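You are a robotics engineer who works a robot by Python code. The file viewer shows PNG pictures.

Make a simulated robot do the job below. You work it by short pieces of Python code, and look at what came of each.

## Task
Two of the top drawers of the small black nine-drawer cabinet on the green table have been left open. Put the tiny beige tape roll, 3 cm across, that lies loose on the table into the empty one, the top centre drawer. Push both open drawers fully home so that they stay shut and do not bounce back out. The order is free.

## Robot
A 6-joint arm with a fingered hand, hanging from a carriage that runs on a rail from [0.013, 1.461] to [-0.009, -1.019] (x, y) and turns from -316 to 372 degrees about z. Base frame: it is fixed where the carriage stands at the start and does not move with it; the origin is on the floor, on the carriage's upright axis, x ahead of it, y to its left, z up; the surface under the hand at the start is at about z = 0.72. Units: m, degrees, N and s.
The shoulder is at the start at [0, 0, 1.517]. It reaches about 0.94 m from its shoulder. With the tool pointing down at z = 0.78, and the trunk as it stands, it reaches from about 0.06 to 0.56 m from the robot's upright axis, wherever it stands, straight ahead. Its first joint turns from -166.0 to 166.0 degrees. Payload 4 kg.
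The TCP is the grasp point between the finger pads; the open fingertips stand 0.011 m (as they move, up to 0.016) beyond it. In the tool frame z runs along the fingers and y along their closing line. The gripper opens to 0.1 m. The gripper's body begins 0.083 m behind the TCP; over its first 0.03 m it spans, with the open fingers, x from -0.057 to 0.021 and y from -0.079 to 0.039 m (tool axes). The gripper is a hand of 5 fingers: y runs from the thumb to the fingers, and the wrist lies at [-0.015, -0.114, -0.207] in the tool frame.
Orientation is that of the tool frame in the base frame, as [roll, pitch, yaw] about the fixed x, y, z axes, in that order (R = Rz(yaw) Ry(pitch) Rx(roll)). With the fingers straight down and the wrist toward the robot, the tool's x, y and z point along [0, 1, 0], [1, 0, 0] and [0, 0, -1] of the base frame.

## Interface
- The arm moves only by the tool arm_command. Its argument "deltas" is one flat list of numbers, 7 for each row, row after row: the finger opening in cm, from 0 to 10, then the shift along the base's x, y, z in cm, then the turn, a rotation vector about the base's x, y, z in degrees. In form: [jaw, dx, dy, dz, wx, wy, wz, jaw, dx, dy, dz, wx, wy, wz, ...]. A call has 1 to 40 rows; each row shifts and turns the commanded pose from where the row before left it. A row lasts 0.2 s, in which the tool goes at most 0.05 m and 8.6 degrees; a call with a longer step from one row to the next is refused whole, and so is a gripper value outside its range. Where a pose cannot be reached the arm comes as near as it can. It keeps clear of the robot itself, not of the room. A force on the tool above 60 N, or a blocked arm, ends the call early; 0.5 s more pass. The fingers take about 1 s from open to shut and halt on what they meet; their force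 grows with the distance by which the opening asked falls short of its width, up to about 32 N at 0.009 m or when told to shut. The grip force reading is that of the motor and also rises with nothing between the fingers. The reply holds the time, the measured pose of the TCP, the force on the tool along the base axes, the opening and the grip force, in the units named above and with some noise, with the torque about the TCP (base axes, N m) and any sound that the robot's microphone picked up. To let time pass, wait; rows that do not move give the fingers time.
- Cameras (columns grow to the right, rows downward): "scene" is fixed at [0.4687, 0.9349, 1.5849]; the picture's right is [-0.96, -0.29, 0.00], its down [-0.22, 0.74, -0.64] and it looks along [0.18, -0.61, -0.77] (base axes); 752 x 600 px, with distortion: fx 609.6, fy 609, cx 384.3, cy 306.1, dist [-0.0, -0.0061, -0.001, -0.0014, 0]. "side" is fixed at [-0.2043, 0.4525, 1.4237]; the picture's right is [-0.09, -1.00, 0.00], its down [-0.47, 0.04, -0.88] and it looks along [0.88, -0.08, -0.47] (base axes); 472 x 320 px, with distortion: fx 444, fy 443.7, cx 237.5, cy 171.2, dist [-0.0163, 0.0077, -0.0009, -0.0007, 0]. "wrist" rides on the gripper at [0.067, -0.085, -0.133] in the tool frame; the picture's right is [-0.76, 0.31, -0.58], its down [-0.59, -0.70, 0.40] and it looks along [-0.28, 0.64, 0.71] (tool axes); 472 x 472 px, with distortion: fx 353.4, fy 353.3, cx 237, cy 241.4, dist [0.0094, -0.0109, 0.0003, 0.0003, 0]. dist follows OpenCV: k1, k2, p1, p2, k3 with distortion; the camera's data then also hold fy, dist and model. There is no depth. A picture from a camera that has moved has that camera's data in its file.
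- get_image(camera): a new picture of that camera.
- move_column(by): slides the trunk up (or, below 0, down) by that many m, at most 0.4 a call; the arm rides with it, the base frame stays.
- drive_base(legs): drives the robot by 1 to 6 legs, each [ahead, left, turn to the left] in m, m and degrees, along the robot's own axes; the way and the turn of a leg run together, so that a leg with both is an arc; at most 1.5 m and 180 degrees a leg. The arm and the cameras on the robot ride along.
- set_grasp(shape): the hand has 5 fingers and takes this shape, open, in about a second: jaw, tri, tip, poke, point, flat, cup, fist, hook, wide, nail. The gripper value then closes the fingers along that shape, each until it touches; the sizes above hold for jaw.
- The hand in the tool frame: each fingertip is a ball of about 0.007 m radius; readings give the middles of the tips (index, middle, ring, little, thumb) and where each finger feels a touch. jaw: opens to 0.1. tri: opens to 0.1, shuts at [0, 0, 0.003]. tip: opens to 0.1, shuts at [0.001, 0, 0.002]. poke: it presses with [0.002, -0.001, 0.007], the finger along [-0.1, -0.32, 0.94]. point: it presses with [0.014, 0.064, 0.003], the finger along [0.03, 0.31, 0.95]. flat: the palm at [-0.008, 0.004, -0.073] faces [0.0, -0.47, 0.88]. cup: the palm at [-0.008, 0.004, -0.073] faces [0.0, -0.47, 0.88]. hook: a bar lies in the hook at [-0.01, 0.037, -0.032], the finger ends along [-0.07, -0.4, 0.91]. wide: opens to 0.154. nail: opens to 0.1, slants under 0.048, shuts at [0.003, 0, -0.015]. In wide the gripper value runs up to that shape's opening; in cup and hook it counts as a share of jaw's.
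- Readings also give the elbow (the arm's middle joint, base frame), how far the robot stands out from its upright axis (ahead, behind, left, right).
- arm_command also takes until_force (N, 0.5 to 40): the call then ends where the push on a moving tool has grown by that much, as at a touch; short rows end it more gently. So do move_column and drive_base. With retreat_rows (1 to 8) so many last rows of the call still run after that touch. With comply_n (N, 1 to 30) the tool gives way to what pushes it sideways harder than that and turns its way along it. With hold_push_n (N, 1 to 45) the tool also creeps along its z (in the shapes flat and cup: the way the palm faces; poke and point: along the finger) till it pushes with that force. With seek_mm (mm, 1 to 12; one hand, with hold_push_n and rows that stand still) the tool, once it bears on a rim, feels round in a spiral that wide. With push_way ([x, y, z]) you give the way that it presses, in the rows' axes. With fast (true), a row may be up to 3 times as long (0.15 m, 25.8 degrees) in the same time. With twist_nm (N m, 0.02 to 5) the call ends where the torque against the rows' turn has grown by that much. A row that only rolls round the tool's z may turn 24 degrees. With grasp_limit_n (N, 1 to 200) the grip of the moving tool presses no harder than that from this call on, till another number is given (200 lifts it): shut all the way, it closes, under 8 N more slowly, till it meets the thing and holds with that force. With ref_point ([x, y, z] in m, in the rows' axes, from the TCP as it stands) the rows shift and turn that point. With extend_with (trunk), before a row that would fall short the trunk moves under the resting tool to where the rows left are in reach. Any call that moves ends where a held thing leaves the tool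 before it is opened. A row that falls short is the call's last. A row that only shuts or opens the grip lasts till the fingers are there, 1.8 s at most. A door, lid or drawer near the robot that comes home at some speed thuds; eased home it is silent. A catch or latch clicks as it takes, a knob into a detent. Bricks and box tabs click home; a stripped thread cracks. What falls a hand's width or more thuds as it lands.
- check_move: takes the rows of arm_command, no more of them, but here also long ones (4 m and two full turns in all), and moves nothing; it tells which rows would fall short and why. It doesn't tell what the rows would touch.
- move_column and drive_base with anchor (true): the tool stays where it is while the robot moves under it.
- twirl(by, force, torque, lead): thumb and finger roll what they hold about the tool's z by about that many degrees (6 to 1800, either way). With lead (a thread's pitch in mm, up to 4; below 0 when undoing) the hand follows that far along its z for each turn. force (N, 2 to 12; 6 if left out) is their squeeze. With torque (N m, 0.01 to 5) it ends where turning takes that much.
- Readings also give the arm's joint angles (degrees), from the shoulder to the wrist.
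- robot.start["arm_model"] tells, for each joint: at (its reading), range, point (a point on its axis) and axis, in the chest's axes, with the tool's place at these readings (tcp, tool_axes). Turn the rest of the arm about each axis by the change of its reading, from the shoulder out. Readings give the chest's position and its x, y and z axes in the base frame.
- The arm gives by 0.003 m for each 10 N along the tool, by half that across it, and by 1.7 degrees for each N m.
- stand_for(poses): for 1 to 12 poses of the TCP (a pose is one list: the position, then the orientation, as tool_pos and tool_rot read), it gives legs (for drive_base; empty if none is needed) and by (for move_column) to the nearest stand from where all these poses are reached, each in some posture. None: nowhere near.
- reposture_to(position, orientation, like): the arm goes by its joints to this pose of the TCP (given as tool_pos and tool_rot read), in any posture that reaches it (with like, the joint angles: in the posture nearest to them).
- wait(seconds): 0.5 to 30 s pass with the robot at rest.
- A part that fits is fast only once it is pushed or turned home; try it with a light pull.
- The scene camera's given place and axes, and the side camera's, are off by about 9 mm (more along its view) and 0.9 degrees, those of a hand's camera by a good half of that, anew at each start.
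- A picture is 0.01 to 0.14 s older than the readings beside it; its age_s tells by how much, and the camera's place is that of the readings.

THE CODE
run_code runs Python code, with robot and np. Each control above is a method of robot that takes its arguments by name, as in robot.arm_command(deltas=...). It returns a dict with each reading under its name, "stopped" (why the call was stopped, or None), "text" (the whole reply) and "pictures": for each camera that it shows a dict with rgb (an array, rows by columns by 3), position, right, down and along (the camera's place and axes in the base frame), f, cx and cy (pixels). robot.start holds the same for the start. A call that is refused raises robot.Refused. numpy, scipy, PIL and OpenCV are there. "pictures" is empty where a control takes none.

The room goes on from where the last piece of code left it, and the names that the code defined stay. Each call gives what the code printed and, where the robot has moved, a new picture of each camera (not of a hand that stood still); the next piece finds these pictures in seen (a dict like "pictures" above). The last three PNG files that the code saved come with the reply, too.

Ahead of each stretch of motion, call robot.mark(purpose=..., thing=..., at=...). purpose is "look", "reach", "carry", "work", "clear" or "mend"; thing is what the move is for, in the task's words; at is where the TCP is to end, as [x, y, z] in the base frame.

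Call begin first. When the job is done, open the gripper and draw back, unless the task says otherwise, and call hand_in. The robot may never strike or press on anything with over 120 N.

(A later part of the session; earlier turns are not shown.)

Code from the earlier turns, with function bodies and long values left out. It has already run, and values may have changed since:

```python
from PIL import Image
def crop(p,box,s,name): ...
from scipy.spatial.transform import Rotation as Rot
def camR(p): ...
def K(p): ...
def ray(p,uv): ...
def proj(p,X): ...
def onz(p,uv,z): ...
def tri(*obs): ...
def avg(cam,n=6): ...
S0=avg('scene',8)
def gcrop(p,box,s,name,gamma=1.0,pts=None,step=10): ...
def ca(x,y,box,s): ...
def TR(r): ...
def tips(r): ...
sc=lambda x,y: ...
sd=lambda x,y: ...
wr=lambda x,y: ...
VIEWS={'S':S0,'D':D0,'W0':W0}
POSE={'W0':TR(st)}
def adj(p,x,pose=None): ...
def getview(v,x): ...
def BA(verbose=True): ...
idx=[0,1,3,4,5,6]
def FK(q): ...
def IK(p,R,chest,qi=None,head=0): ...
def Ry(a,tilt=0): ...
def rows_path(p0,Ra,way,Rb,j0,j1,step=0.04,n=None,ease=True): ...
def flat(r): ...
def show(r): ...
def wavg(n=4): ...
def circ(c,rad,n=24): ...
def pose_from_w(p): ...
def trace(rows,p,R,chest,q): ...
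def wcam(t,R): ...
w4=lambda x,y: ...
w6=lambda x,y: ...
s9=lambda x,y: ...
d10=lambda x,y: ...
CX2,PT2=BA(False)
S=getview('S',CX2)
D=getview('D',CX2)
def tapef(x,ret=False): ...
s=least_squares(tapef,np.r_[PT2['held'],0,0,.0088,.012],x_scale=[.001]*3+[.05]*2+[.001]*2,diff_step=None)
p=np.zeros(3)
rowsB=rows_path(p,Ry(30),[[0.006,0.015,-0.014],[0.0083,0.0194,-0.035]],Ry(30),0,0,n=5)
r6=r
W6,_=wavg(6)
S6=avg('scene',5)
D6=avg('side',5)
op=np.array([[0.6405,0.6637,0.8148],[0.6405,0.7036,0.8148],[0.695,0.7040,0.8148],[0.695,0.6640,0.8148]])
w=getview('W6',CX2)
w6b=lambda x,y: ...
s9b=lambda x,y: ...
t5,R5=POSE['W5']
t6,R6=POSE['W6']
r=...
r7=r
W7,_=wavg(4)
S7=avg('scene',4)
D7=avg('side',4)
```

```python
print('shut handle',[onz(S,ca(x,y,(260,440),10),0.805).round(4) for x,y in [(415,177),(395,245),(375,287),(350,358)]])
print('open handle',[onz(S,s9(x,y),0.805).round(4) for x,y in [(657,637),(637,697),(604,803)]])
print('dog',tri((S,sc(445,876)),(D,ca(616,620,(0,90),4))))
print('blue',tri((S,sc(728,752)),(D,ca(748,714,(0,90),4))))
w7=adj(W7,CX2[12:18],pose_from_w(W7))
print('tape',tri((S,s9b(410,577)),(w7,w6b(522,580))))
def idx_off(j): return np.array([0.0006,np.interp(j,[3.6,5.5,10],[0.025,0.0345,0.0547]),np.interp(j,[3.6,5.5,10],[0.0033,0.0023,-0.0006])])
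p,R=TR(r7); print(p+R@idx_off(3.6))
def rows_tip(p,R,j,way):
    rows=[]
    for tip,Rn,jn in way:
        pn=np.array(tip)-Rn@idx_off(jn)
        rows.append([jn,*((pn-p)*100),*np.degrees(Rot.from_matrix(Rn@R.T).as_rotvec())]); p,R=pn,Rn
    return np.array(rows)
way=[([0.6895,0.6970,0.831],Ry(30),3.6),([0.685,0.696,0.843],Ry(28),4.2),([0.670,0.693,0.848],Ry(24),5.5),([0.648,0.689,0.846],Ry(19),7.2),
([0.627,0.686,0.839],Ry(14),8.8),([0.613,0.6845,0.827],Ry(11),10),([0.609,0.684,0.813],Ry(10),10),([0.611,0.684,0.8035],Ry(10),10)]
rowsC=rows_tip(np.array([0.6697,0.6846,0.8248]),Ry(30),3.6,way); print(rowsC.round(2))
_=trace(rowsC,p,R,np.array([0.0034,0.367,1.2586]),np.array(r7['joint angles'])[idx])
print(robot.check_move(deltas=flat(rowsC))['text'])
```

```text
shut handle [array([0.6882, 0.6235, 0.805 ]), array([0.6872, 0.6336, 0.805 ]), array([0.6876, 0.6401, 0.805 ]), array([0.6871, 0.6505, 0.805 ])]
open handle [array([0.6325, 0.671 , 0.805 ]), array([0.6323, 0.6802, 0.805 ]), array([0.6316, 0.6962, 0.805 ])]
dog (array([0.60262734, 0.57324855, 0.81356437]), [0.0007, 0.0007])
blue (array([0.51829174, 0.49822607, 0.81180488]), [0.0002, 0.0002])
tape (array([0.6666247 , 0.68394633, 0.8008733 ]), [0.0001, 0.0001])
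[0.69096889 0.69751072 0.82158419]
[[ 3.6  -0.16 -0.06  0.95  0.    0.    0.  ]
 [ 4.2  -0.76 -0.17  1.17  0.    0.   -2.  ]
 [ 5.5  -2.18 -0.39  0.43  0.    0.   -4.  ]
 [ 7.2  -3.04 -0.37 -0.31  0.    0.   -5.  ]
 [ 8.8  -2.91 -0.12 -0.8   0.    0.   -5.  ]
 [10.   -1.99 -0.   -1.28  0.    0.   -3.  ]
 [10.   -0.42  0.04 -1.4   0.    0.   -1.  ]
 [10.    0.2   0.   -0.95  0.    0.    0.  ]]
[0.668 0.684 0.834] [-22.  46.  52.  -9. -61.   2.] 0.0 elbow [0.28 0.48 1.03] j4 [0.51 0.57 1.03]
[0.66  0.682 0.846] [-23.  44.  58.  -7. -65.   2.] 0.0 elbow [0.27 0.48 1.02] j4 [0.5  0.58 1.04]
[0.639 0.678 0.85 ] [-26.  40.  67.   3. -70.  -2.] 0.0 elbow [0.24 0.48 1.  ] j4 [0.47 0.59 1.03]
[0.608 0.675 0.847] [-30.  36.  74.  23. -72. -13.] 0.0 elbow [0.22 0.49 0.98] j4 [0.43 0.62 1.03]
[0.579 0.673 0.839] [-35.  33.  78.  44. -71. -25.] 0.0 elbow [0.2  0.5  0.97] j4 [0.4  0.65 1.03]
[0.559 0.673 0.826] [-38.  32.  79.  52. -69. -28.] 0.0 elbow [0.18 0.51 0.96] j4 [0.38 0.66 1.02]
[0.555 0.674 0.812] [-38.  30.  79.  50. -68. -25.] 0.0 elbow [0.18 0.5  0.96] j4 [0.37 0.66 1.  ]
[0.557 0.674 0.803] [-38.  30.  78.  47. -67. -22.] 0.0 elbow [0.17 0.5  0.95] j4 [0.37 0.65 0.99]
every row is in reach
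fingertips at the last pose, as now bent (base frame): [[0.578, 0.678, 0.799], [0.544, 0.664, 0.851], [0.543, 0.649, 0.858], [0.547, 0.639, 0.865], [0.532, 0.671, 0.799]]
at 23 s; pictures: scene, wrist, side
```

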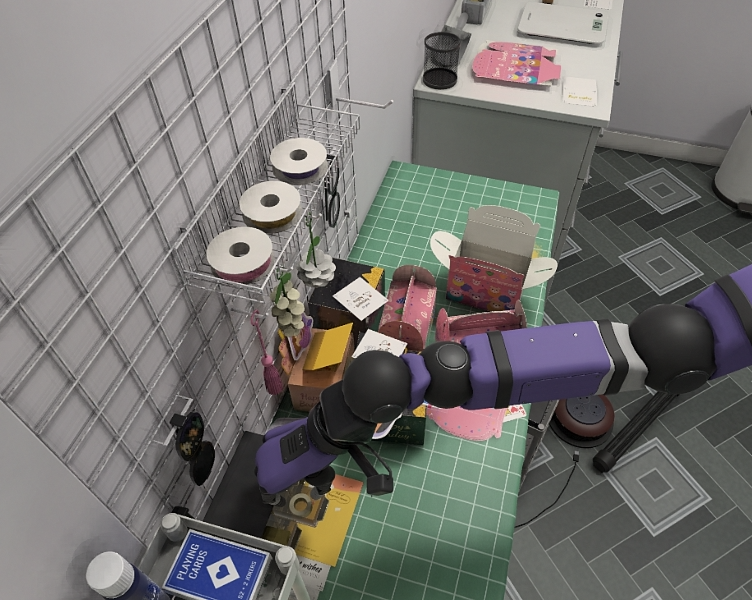

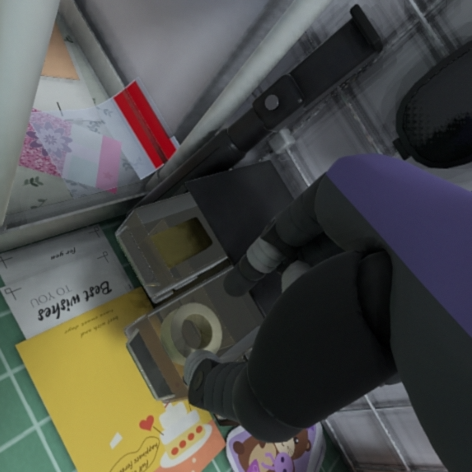

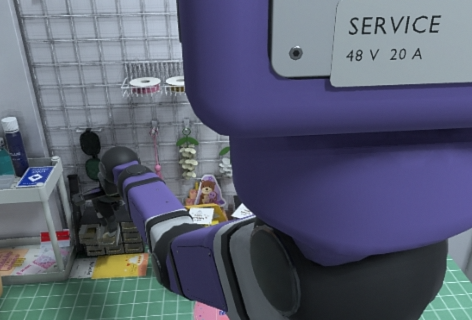

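```python
robot.mark(purpose='reach',thing='top centre drawer',at=[0.557,0.674,0.803])
r=robot.arm_command(deltas=flat(rowsC)); print(r['text']); r8=r
W8,_=wavg(4); S8=avg('scene',4); D8=avg('side',4)
w8=adj(W8,CX2[12:18],pose_from_w(W8)); T8=tips(r8); print(T8[0])
H=np.array([PT2['hL'],PT2['hR'],T8[0]])
gcrop(W8,(170,120,350,290),6,'a.png',0.55,proj(w8,H))
gcrop(S8,(255,440,375,550),8,'b.png',0.55,proj(S,H))
gcrop(D8,(70,185,160,275),10,'c.png',0.55,proj(D,H))
```

```text
t: 25.5
tool_pos: [0.5571, 0.6722, 0.8038]
tool_rot: [-180.0, 0.1, 100.0]
contact_force: [-0.3, 0.2, -0.1]
wrist_torque: [-0.01, 0.03, 0.01]
finger_gap: 0.0994
grasp_force: 0.0
shape: tip
fingertips: [[-0.0005, 0.0556, -0.0003], [-0.0092, -0.0122, -0.0338], [-0.0228, -0.0168, -0.0411], [-0.0327, -0.016, -0.0484], [0.0001, -0.0569, 0.0025]]
joint angles: [-37.4, 29.6, 0.0, 77.9, 46.6, -67.3, -21.6]
elbow: [0.172, 0.5014, 0.9578]
joints allow a turn about the tool's z of: [50.0, -10.0]
trunk travel left (down, up): [-0.212, 0.388]
robot x, y, heading: [0.0031, 0.3679, 0.3]
stands out: [0.619, 0.099, 0.369, 0.099]
chest position: [0.0046, 0.3673, 1.2596]
chest axes: [[1.0, 0.0044, 0.0001], [-0.0044, 1.0, 0.0001], [-0.0001, -0.0001, 1.0]]
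[0.61194204 0.68136295 0.80410087]
at 26 s; pictures: scene, wrist, side, a.png, b.png, c.png
```

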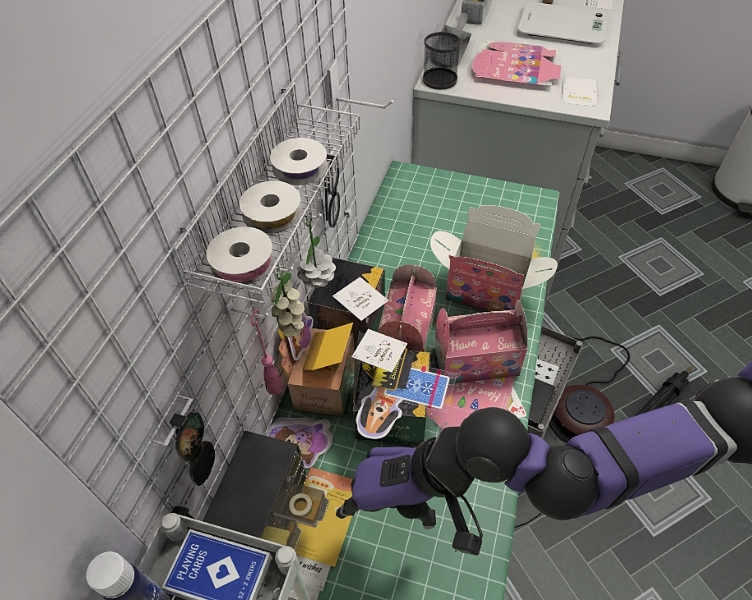

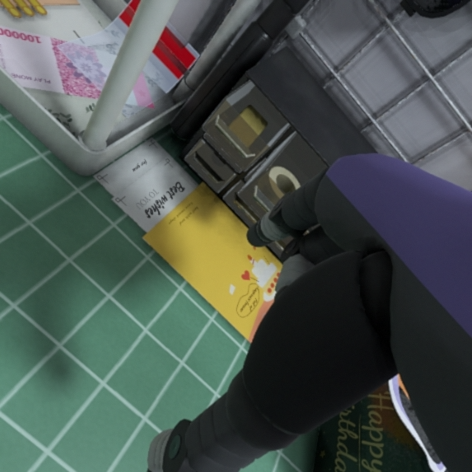

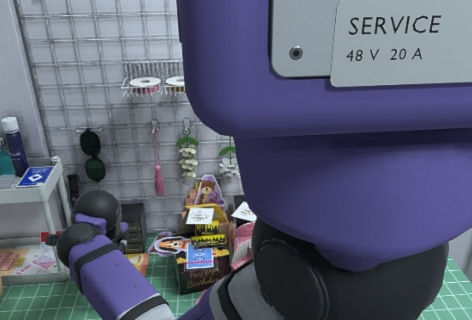

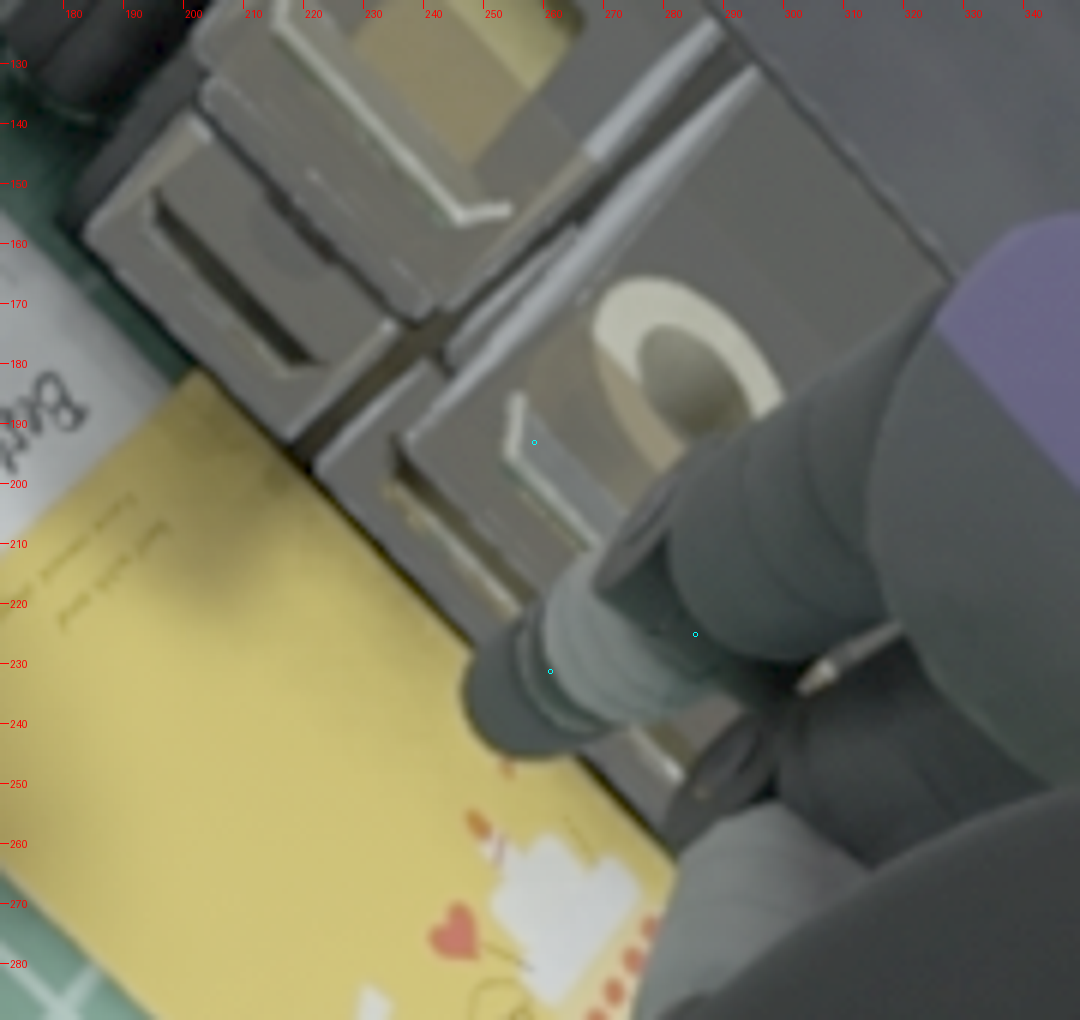

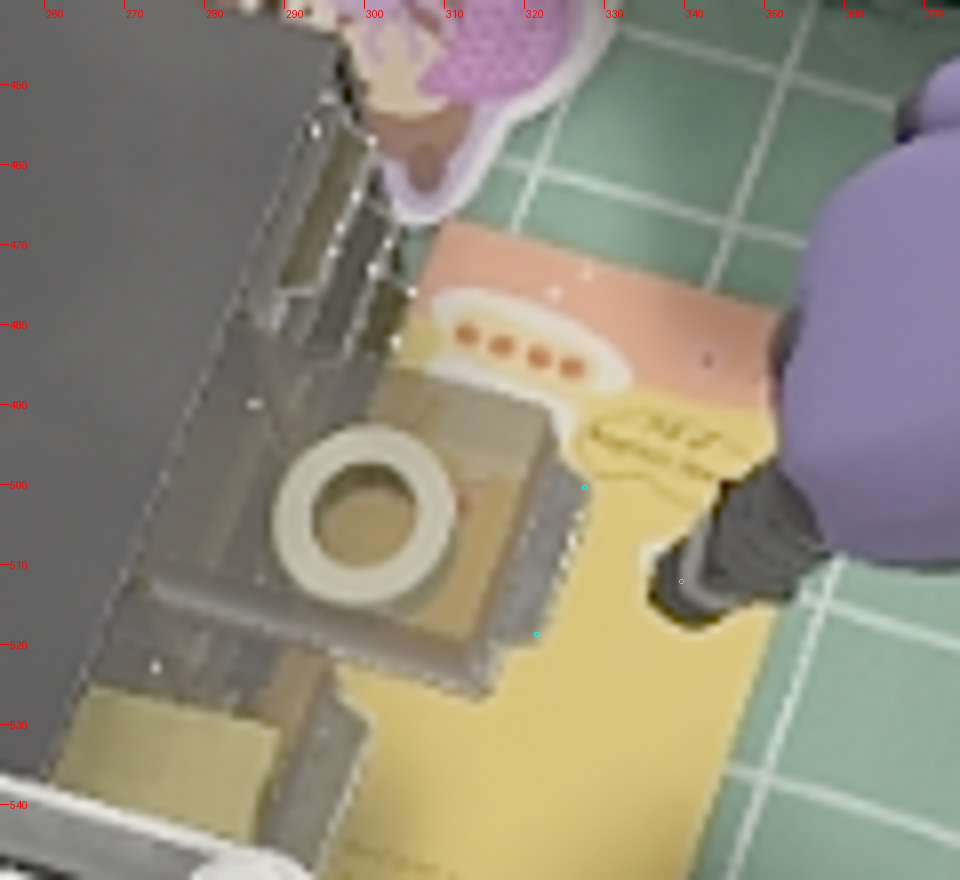

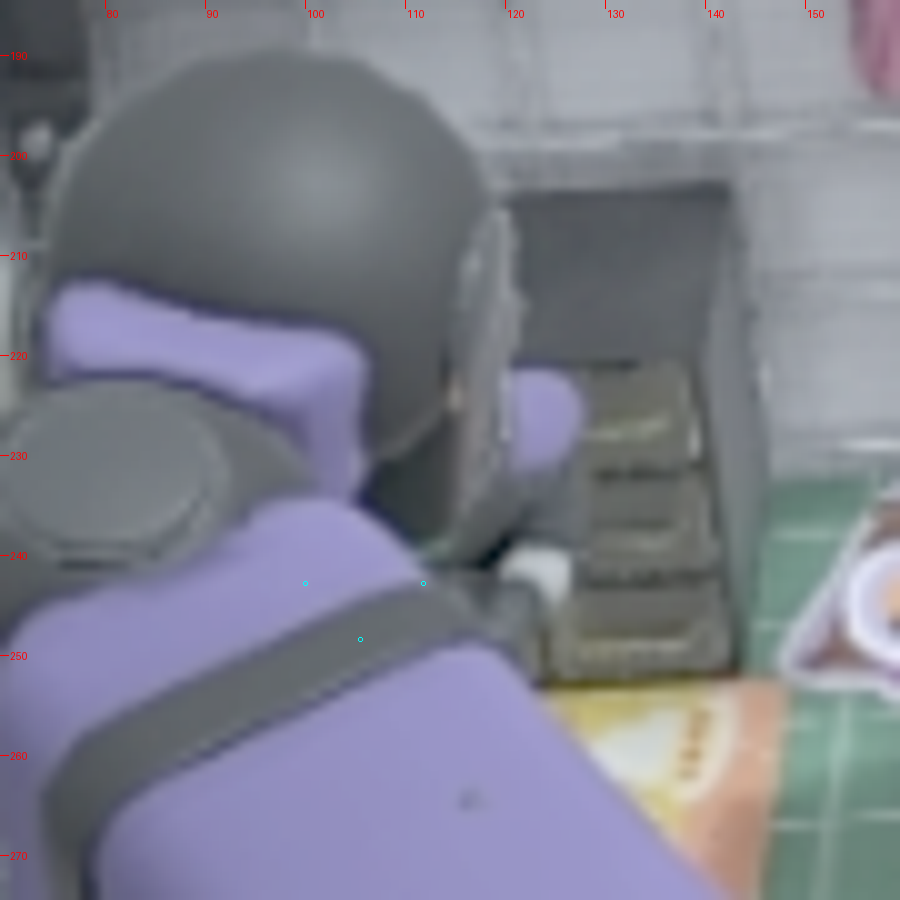

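```python
s8=lambda x,y: ca(x,y,(255,440),8); w8f=lambda x,y: ca(x,y,(170,120),6)
print('ball',tri((S,s8(692,588)),(w8,w8f(531,691))))
print('hL',tri((S,s8(534,643)),(w8,w8f(510,456))))
print('left handle R corner',tri((S,s8(374,720)),(w8,w8f(462,218))))
print('left handle L corner',onz(w8,w8f(278,22),0.804))
```

```text
ball (array([0.6103816 , 0.68121144, 0.80199911]), [0.0, 0.0])
hL (array([0.63209405, 0.69687863, 0.80213852]), [0.0001, 0.0001])
left handle R corner (array([0.6521718 , 0.71644911, 0.80332385]), [0.0005, 0.0005])
left handle L corner [0.65045358 0.7439978  0.804     ]
at 26 s; pictures: none, as the robot has not moved
```

```python
robot.mark(purpose='work',thing='top centre drawer',at=[0.629,0.675,0.803])
dx=[1.0,1.0,1.0,1.0,1.0,0.8,0.4,0.3,0.2,0.15,0.12,0.1,0.1,0.08]
rows=[[10,d,0.2 if i==0 else 0,0,0,0,0] for i,d in enumerate(dx)]
print(sum(dx))
r=robot.arm_command(deltas=flat(rows),until_force=3); print(r['text']); r9=r
W9,_=wavg(4); S9=avg('scene',4); D9=avg('side',4)
gcrop(W9,(130,130,330,320),5,'a.png',0.5)
gcrop(S9,(230,420,350,550),8,'b.png',0.55)
gcrop(D9,(70,185,160,275),10,'c.png',0.55)
```

```text
7.25
t: 29.8
tool_pos: [0.6309, 0.6773, 0.8041]
tool_rot: [-180.0, 0.1, 100.0]
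contact_force: [-1.1, -0.2, 0.5]
wrist_torque: [-0.02, 0.01, 0.03]
finger_gap: 0.0987
grasp_force: 0.0
shape: tip
fingertips: [[0.0007, 0.0541, 0.0002], [-0.0092, -0.0122, -0.0338], [-0.0228, -0.0168, -0.0411], [-0.0327, -0.016, -0.0484], [0.0001, -0.0569, 0.0025]]
touch: [[-0.0029, 0.06, 0.0008], -, -, -, -]
joint angles: [-31.3, 39.3, 0.0, 60.0, 27.9, -61.6, -7.5]
elbow: [0.228, 0.5058, 0.9947]
joints allow a turn about the tool's z of: [30.0, -60.0]
trunk travel left (down, up): [-0.212, 0.388]
robot x, y, heading: [0.0032, 0.3679, 0.3]
stands out: [0.69, 0.1, 0.373, 0.097]
chest position: [0.0043, 0.3671, 1.2596]
chest axes: [[1.0, 0.0044, -0.0003], [-0.0044, 1.0, 0.0], [0.0003, 0.0, 1.0]]
heard: thud
at 30 s; pictures: scene, wrist, side, a.png, b.png, c.png
```

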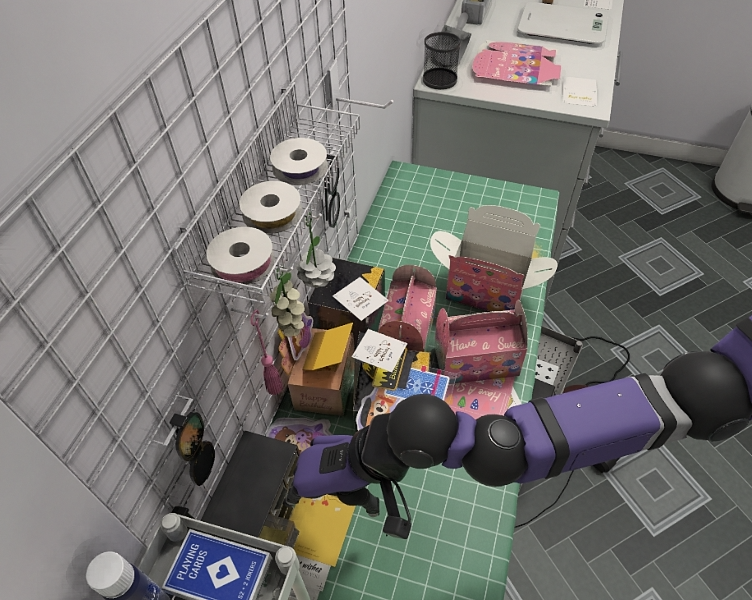

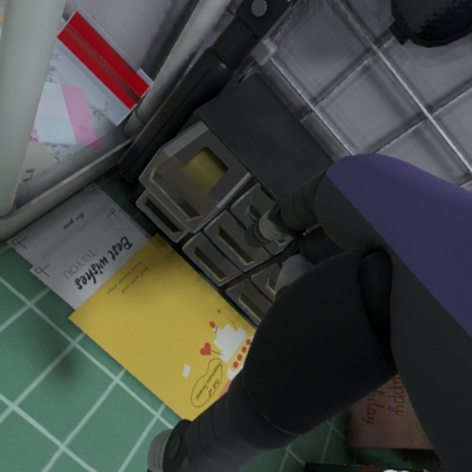

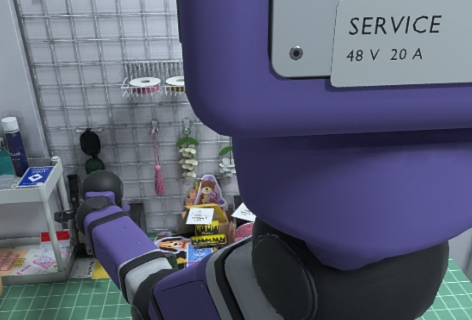

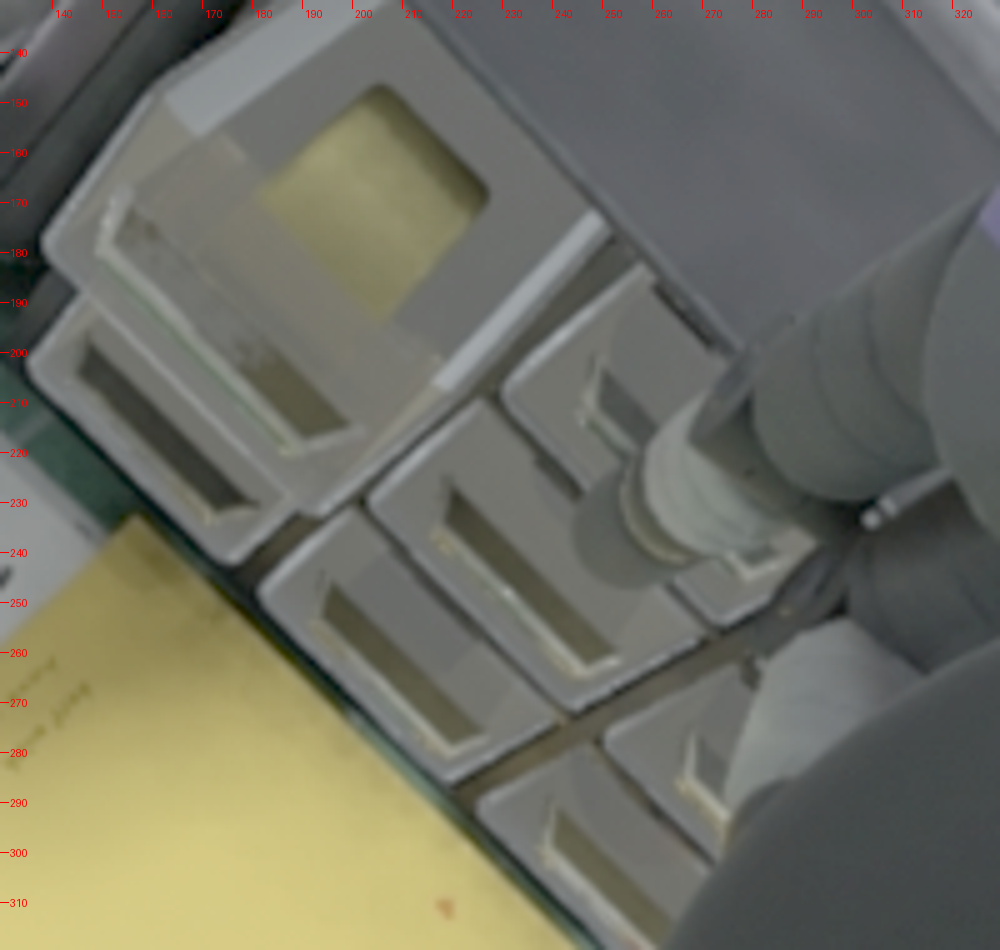

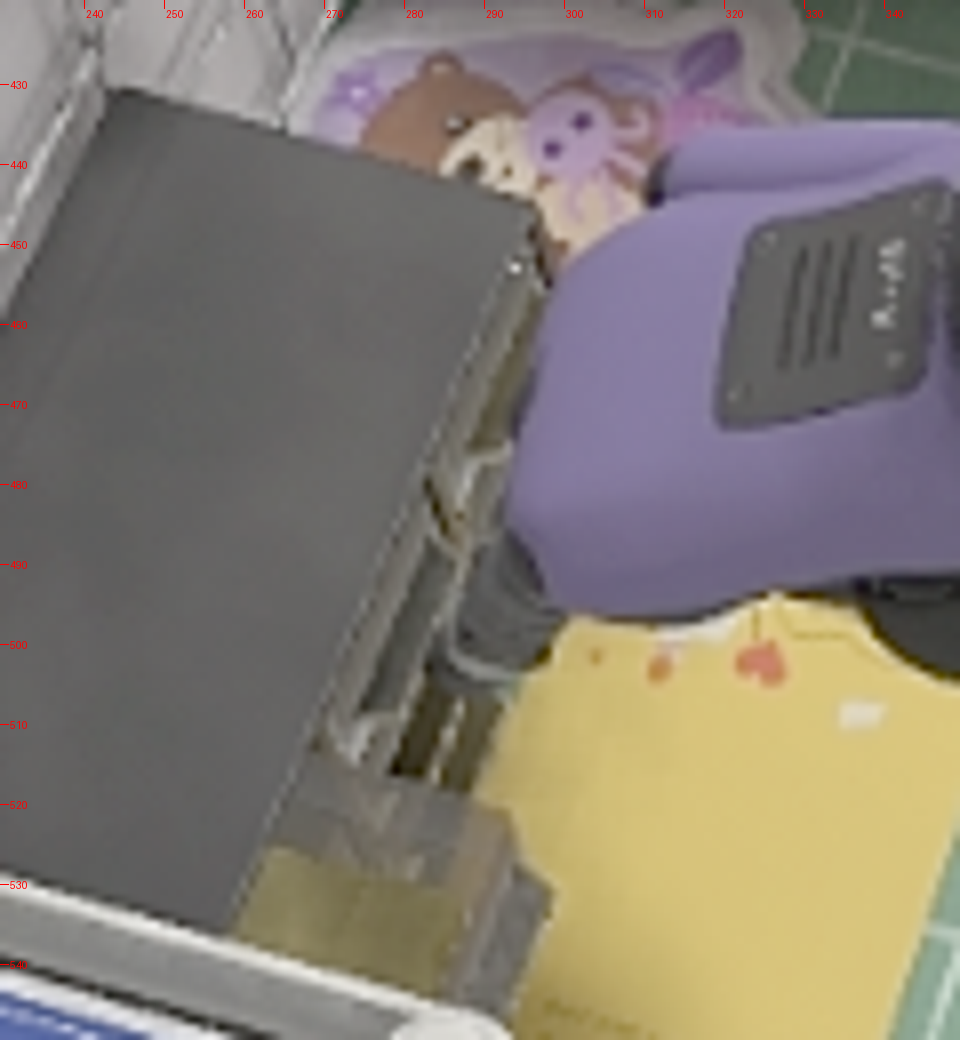

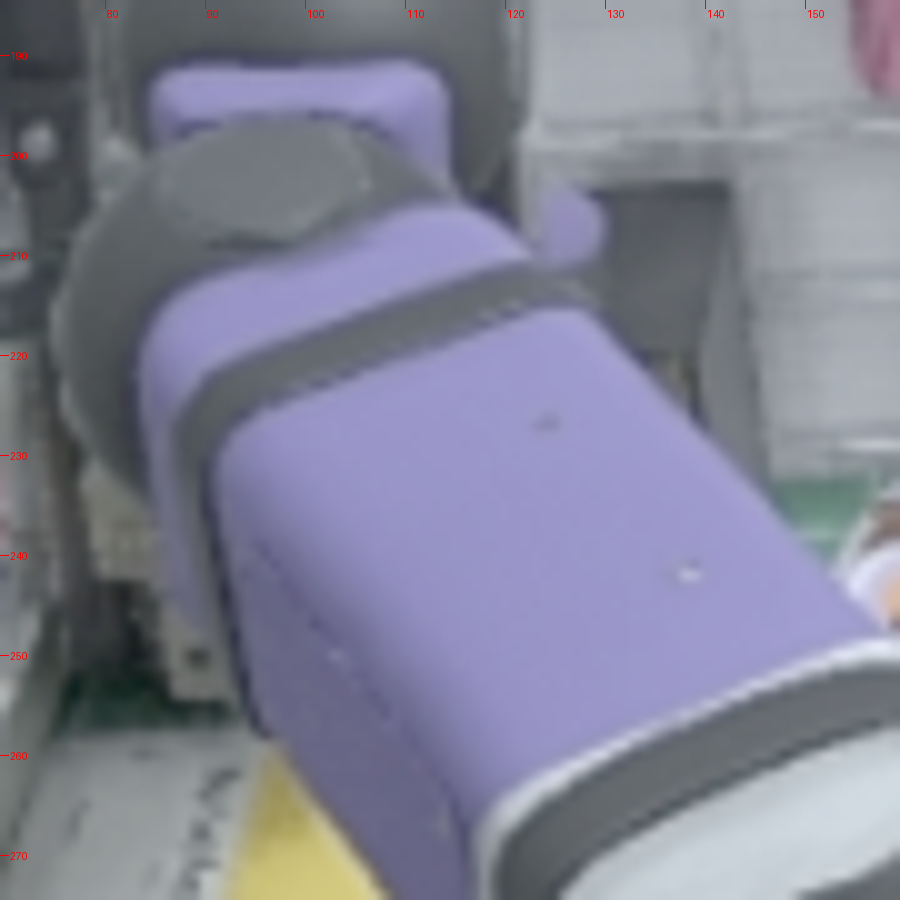

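```python
w9=adj(W9,CX2[12:18],pose_from_w(W9)); w9f=lambda x,y: ca(x,y,(130,130),5)
print(pose_from_w(W9)[0])
for n,uv,z in [('leftL',(104,250),.803),('leftR',(293,450),.803),('cenL',(588,410),.803),('cenR',(752,575),.803),('midL',(438,538),.773),('midR',(583,672),.773),('botL',(315,617),.743),('botR',(450,752),.743),('top1',(420,0),.819),('top2',(740,345),.819)]:
    print(n,onz(w9,w9f(*uv),z).round(4))
tip9=np.array([0.684,0.6865,0.8035])
way=[([0.677,0.6865,0.8035],Ry(10),10),([0.660,0.687,0.8035],Ry(10),10),([0.643,0.692,0.8035],Ry(10),10),([0.633,0.706,0.8035],Ry(10),10),([0.632,0.722,0.8035],Ry(10),10),([0.636,0.7305,0.8035],Ry(10),10)]
rowsD=rows_tip(tip9-Ry(10)@idx_off(10),Ry(10),10,way); print(rowsD.round(2))
c=robot.check_move(deltas=flat(rowsD))['text']; print(c)
if c.startswith('every row'):
    robot.mark(purpose='reach',thing='top left drawer',at=[0.582,0.721,0.803])
    r=robot.arm_command(deltas=flat(rowsD)); print(r['text']); r10=r
    W10,_=wavg(4); S10=avg('scene',4)
    gcrop(W10,(190,140,370,310),6,'a.png',0.5)
    gcrop(S10,(230,420,360,570),7,'b.png',0.55)
```

```text
[0.62976154 0.67554973 0.80280019]
leftL [0.6553 0.746  0.803 ]
leftR [0.6543 0.7197 0.803 ]
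cenL [0.6901 0.6988 0.803 ]
cenR [0.6909 0.6711 0.803 ]
midL [0.6868 0.698  0.773 ]
midR [0.6882 0.6724 0.773 ]
botL [0.6873 0.6995 0.743 ]
botR [0.687  0.6726 0.743 ]
top1 [0.6981 0.7437 0.819 ]
top2 [0.698  0.6928 0.819 ]
[[10.   -0.7   0.    0.    0.    0.    0.  ]
 [10.   -1.7   0.05  0.    0.    0.    0.  ]
 [10.   -1.7   0.5   0.    0.    0.    0.  ]
 [10.   -1.    1.4   0.    0.    0.    0.  ]
 [10.   -0.1   1.6   0.    0.    0.    0.  ]
 [10.    0.4   0.85  0.    0.    0.    0.  ]]
every row is in reach
fingertips at the last pose, as now bent (base frame): [[0.635, 0.731, 0.802], [0.572, 0.71, 0.835], [0.569, 0.695, 0.844], [0.572, 0.685, 0.852], [0.525, 0.711, 0.799]]
t: 31.6
tool_pos: [0.5811, 0.7205, 0.8038]
tool_rot: [-180.0, 0.2, 100.0]
contact_force: [-0.1, -0.5, 0.6]
wrist_torque: [0.01, 0.0, 0.0]
finger_gap: 0.1
grasp_force: 0.2
shape: tip
fingertips: [[0.0, 0.0544, -0.0008], [-0.0092, -0.0122, -0.0338], [-0.0228, -0.0168, -0.0411], [-0.0327, -0.016, -0.0484], [0.0001, -0.0569, 0.0025]]
joint angles: [-39.0, 37.1, 0.0, 64.5, 40.0, -62.6, -12.6]
elbow: [0.2015, 0.528, 0.9855]
joints allow a turn about the tool's z of: [40.0, -70.0]
trunk travel left (down, up): [-0.212, 0.388]
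robot x, y, heading: [0.0032, 0.3679, 0.3]
stands out: [0.644, 0.1, 0.417, 0.1]
chest position: [0.0046, 0.3672, 1.2596]
chest axes: [[1.0, 0.0044, 0.0], [-0.0044, 1.0, 0.0], [0.0, 0.0, 1.0]]
at 32 s; pictures: scene, wrist, side, a.png, b.png
```

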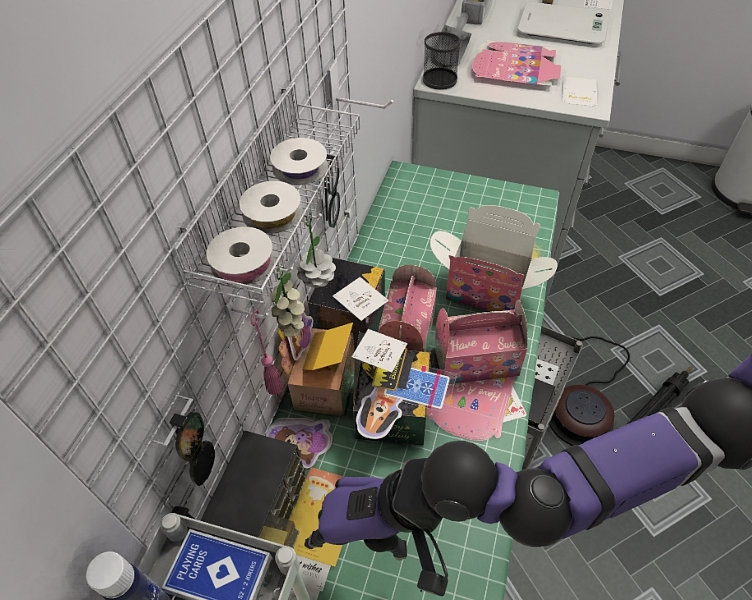

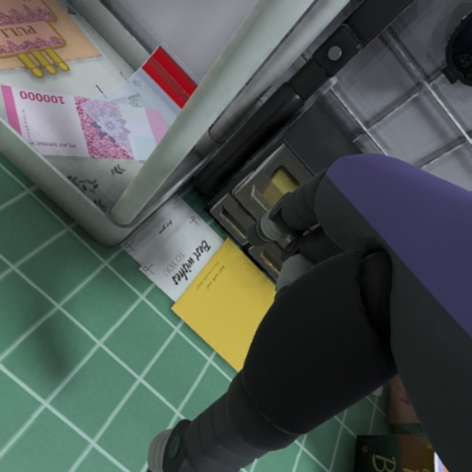

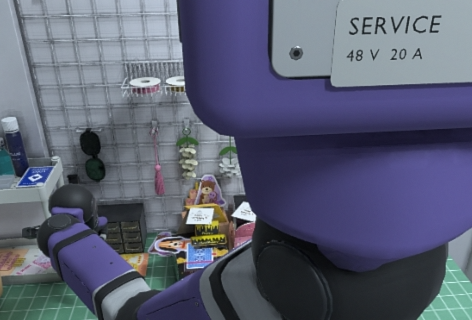

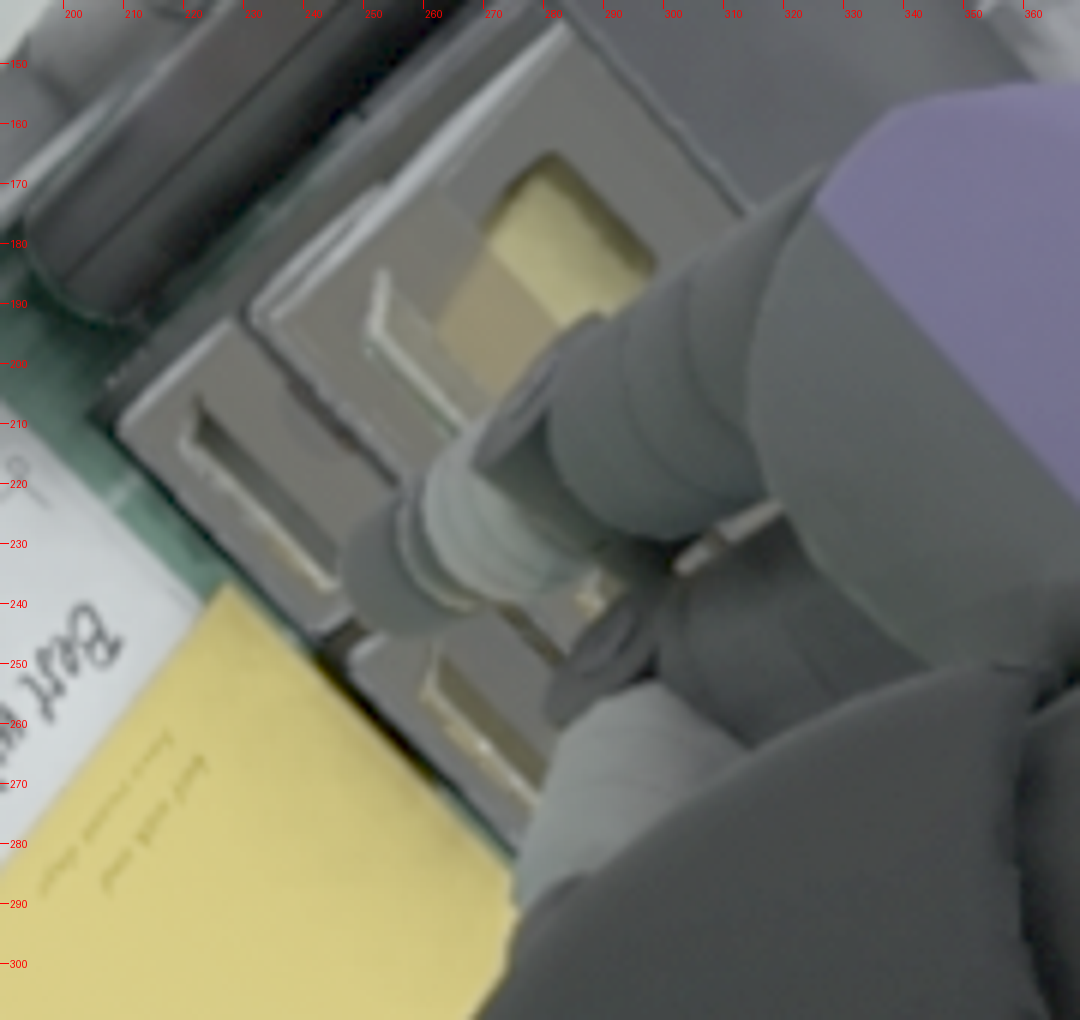

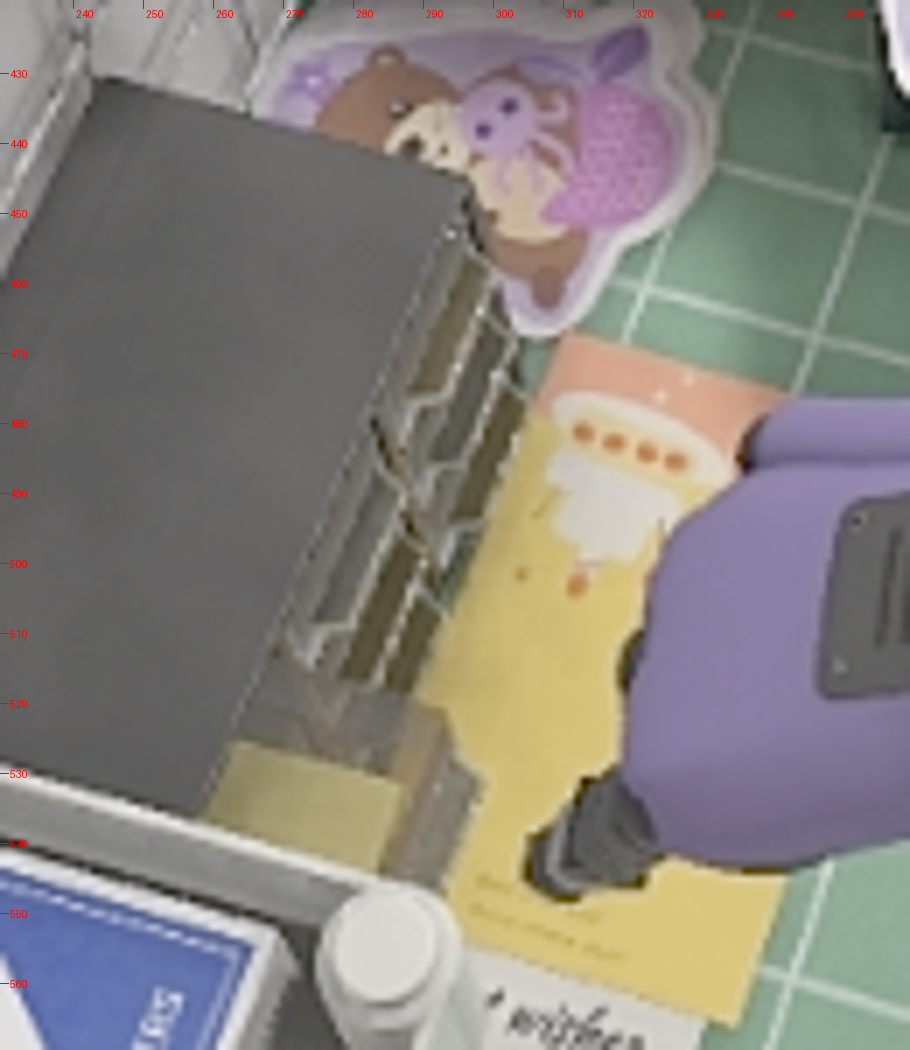

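```python
robot.mark(purpose='work',thing='top left drawer',at=[0.630,0.721,0.803])
dx=[0.9,0.9,0.8,0.6,0.4,0.3,0.2,0.15,0.12,0.1,0.08,0.08,0.07,0.07,0.06,0.06]
rows=[[10,d,0.05 if i==0 else 0,0,0,0,0] for i,d in enumerate(dx)]
print(sum(dx))
r=robot.arm_command(deltas=flat(rows),until_force=3); print(r['text']); r11=r
W11,_=wavg(4); S11=avg('scene',4)
gcrop(W11,(170,140,350,310),6,'a.png',0.5)
gcrop(S11,(230,420,360,570),7,'b.png',0.55)
```

```text
4.89
t: 35.8
tool_pos: [0.6312, 0.7209, 0.8024]
tool_rot: [-180.0, 0.1, 100.0]
contact_force: [-1.9, 1.8, 0.1]
wrist_torque: [-0.02, -0.01, 0.04]
finger_gap: 0.0985
grasp_force: 0.1
shape: tip
fingertips: [[0.0008, 0.0539, -0.0003], [-0.0092, -0.0122, -0.0338], [-0.0228, -0.0168, -0.0411], [-0.0327, -0.016, -0.0484], [0.0001, -0.0569, 0.0025]]
touch: [[-0.0045, 0.0602, 0.0003], -, -, -, -]
joint angles: [-34.9, 44.5, 0.0, 50.3, 28.4, -57.3, -4.0]
elbow: [0.2371, 0.5324, 1.0164]
joints allow a turn about the tool's z of: [20.0, -50.0]
trunk travel left (down, up): [-0.212, 0.388]
robot x, y, heading: [0.0032, 0.3679, 0.3]
stands out: [0.691, 0.101, 0.418, 0.099]
chest position: [0.0043, 0.3672, 1.2596]
chest axes: [[1.0, 0.0045, -0.0002], [-0.0045, 1.0, 0.0001], [0.0002, -0.0001, 1.0]]
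at 36 s; pictures: scene, wrist, side, a.png, b.png
```

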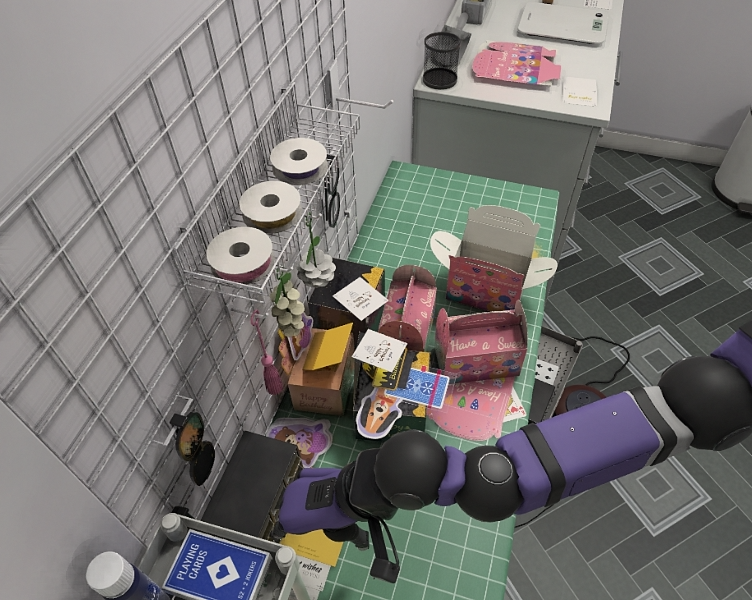

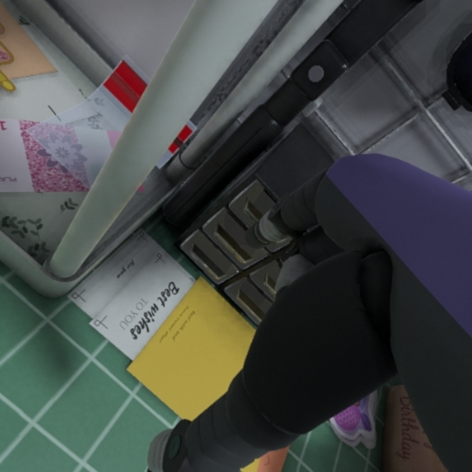

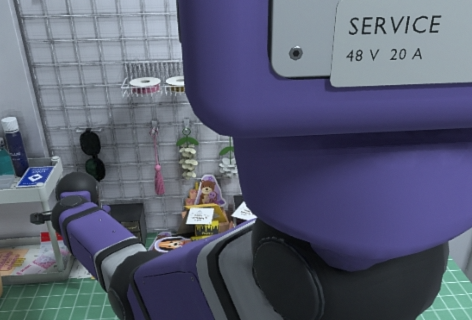

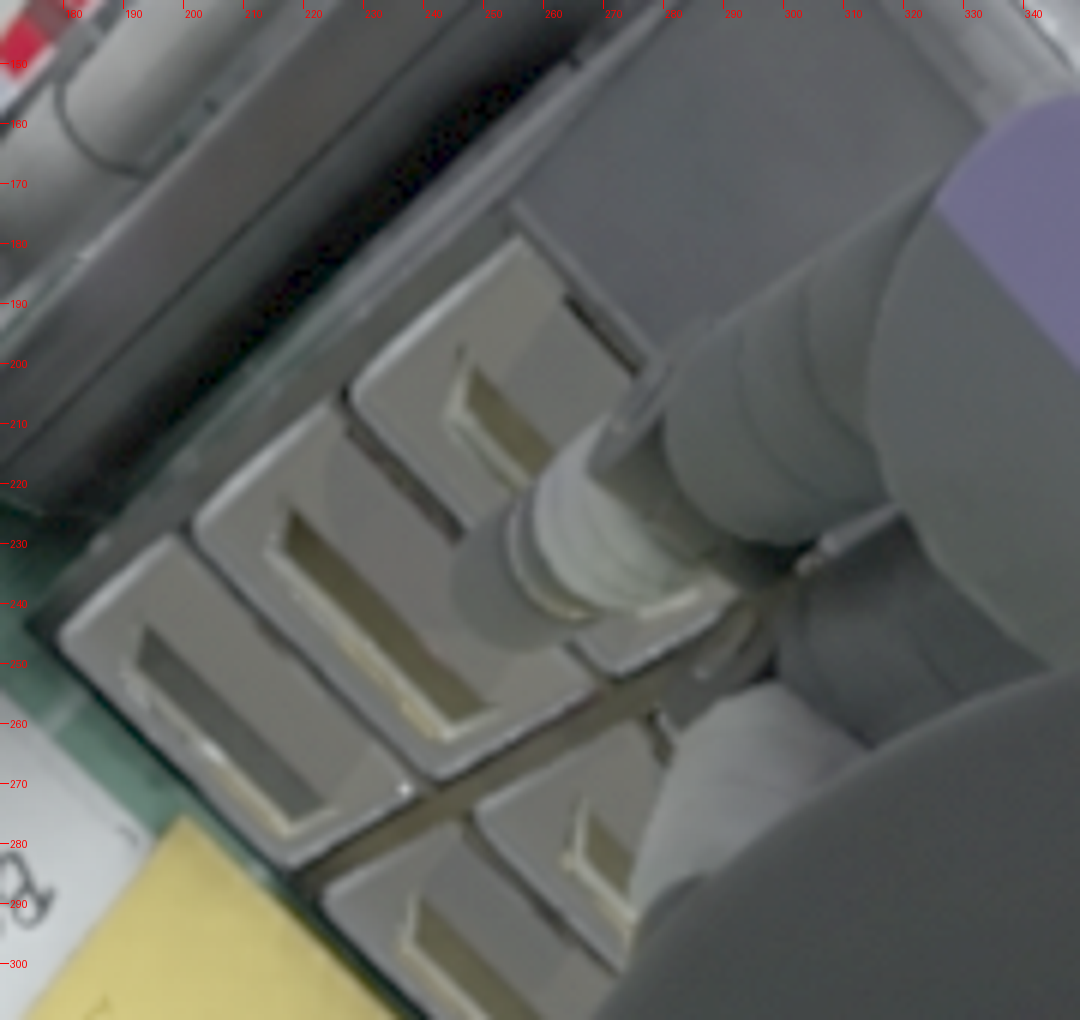

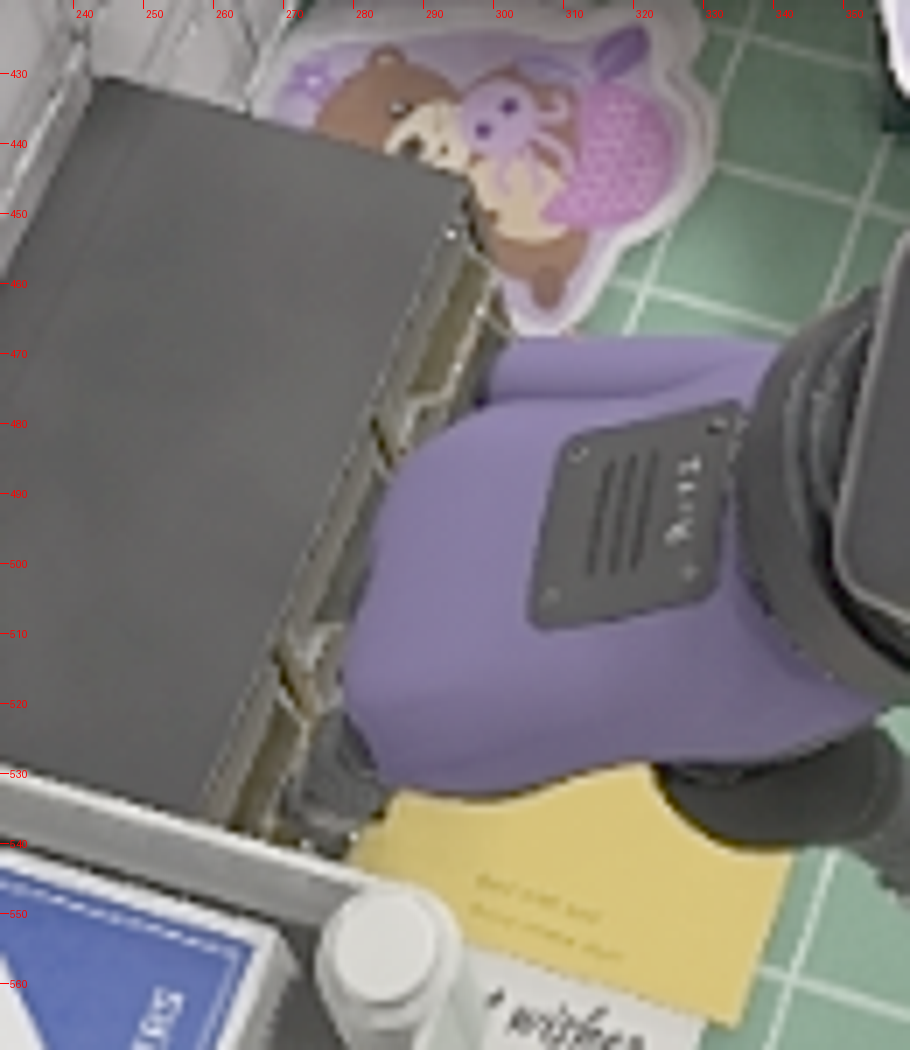

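```python
p,R=TR(r11)
pe=np.array([0.51,0.675,0.875])
rowsE=rows_path(p,R,[p+[-0.03,-0.001,0.002],[0.555,0.705,0.83],pe],Ry(18,10),10,10,n=7)
rowsE[1,4:]+=rowsE[0,4:]; rowsE[0,4:]=0
print(rowsE.round(2))
_=trace(rowsE,p,R,np.array([0.0043,0.367,1.2596]),np.array(r11['joint angles'])[idx])
c=robot.check_move(deltas=flat(rowsE))['text']; print(c)
if c.startswith('every row'):
    robot.mark(purpose='clear',thing='nine-drawer cabinet',at=pe.tolist())
    r=robot.arm_command(deltas=flat(rowsE)); print(r['text']); r12=r
    import time; time.sleep(2)
    W12,_=wavg(5); S12=avg('scene',6); D12=avg('side',4)
    gcrop(W12,(130,120,330,300),5,'a.png',0.5)
    gcrop(S12,(195,420,345,570),7,'b.png',0.55)
    df=np.abs(S12['rgb'].astype(int)-S0['rgb'].astype(int)).max(2)
    Image.fromarray(np.clip(df*4,0,255).astype(np.uint8)).resize((1128,900)).save('c.png')
```

```text
[[10.   -1.17 -0.02  0.03  0.    0.    0.  ]
 [10.   -2.61 -0.18  0.34  0.63 -2.41  1.99]
 [10.   -2.43 -0.77  1.34  0.46 -1.76  1.45]
 [10.   -2.13 -0.97  1.6   0.46 -1.76  1.45]
 [10.   -1.9  -1.12  1.71  0.46 -1.76  1.45]
 [10.   -1.44 -1.13  1.65  0.39 -1.51  1.24]
 [10.   -0.44 -0.41  0.58  0.13 -0.5   0.41]]
[0.62  0.721 0.803] [-36.  42.  54.  31. -59.  -6.] 0.0 elbow [0.23 0.53 1.01] j4 [0.43 0.68 1.  ]
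[0.593 0.719 0.806] [-38.  36.  66.  34. -61. -10.] 0.0 elbow [0.2  0.52 0.98] j4 [0.4  0.67 0.99]
[0.569 0.711 0.82 ] [-39.  31.  76.  40. -63. -16.] 0.0 elbow [0.18 0.51 0.96] j4 [0.37 0.67 1.  ]
[0.548 0.702 0.836] [-41.  28.  85.  45. -65. -23.] 0.0 elbow [0.16 0.5  0.95] j4 [0.35 0.66 1.01]
[0.529 0.69  0.853] [-42.  25.  93.  51. -67. -30.] 0.0 elbow [0.15 0.49 0.94] j4 [0.32 0.65 1.02]
[0.514 0.679 0.869] [-42.  23.  99.  57. -69. -37.] 0.0 elbow [0.14 0.49 0.93] j4 [0.31 0.64 1.03]
[0.51  0.675 0.875] [-43.  23. 101.  59. -69. -40.] 0.0 elbow [0.13 0.49 0.93] j4 [0.3  0.64 1.04]
every row is in reach
fingertips at the last pose, as now bent (base frame): [[0.56, 0.692, 0.884], [0.496, 0.661, 0.905], [0.494, 0.646, 0.912], [0.497, 0.636, 0.92], [0.456, 0.658, 0.862]]
t: 37.7
tool_pos: [0.5086, 0.6738, 0.875]
tool_rot: [170.3, 0.0, 107.9]
contact_force: [0.3, 0.2, 0.4]
wrist_torque: [0.0, 0.01, -0.01]
finger_gap: 0.1
grasp_force: 0.1
shape: tip
fingertips: [[0.0014, 0.0558, -0.0009], [-0.0092, -0.0122, -0.0338], [-0.0228, -0.0168, -0.0411], [-0.0327, -0.016, -0.0484], [0.0001, -0.0569, 0.0025]]
joint angles: [-42.3, 22.7, 0.0, 101.1, 60.6, -69.7, -41.6]
elbow: [0.1359, 0.486, 0.932]
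joints allow a turn about the tool's z of: [10.0, 0.0]
trunk travel left (down, up): [-0.212, 0.388]
robot x, y, heading: [0.0031, 0.3679, 0.3]
stands out: [0.569, 0.1, 0.346, 0.1]
chest position: [0.0046, 0.3672, 1.2596]
chest axes: [[1.0, 0.0044, 0.0], [-0.0044, 1.0, 0.0], [0.0, 0.0, 1.0]]
at 38 s; pictures: scene, wrist, side, a.png, b.png, c.png
```

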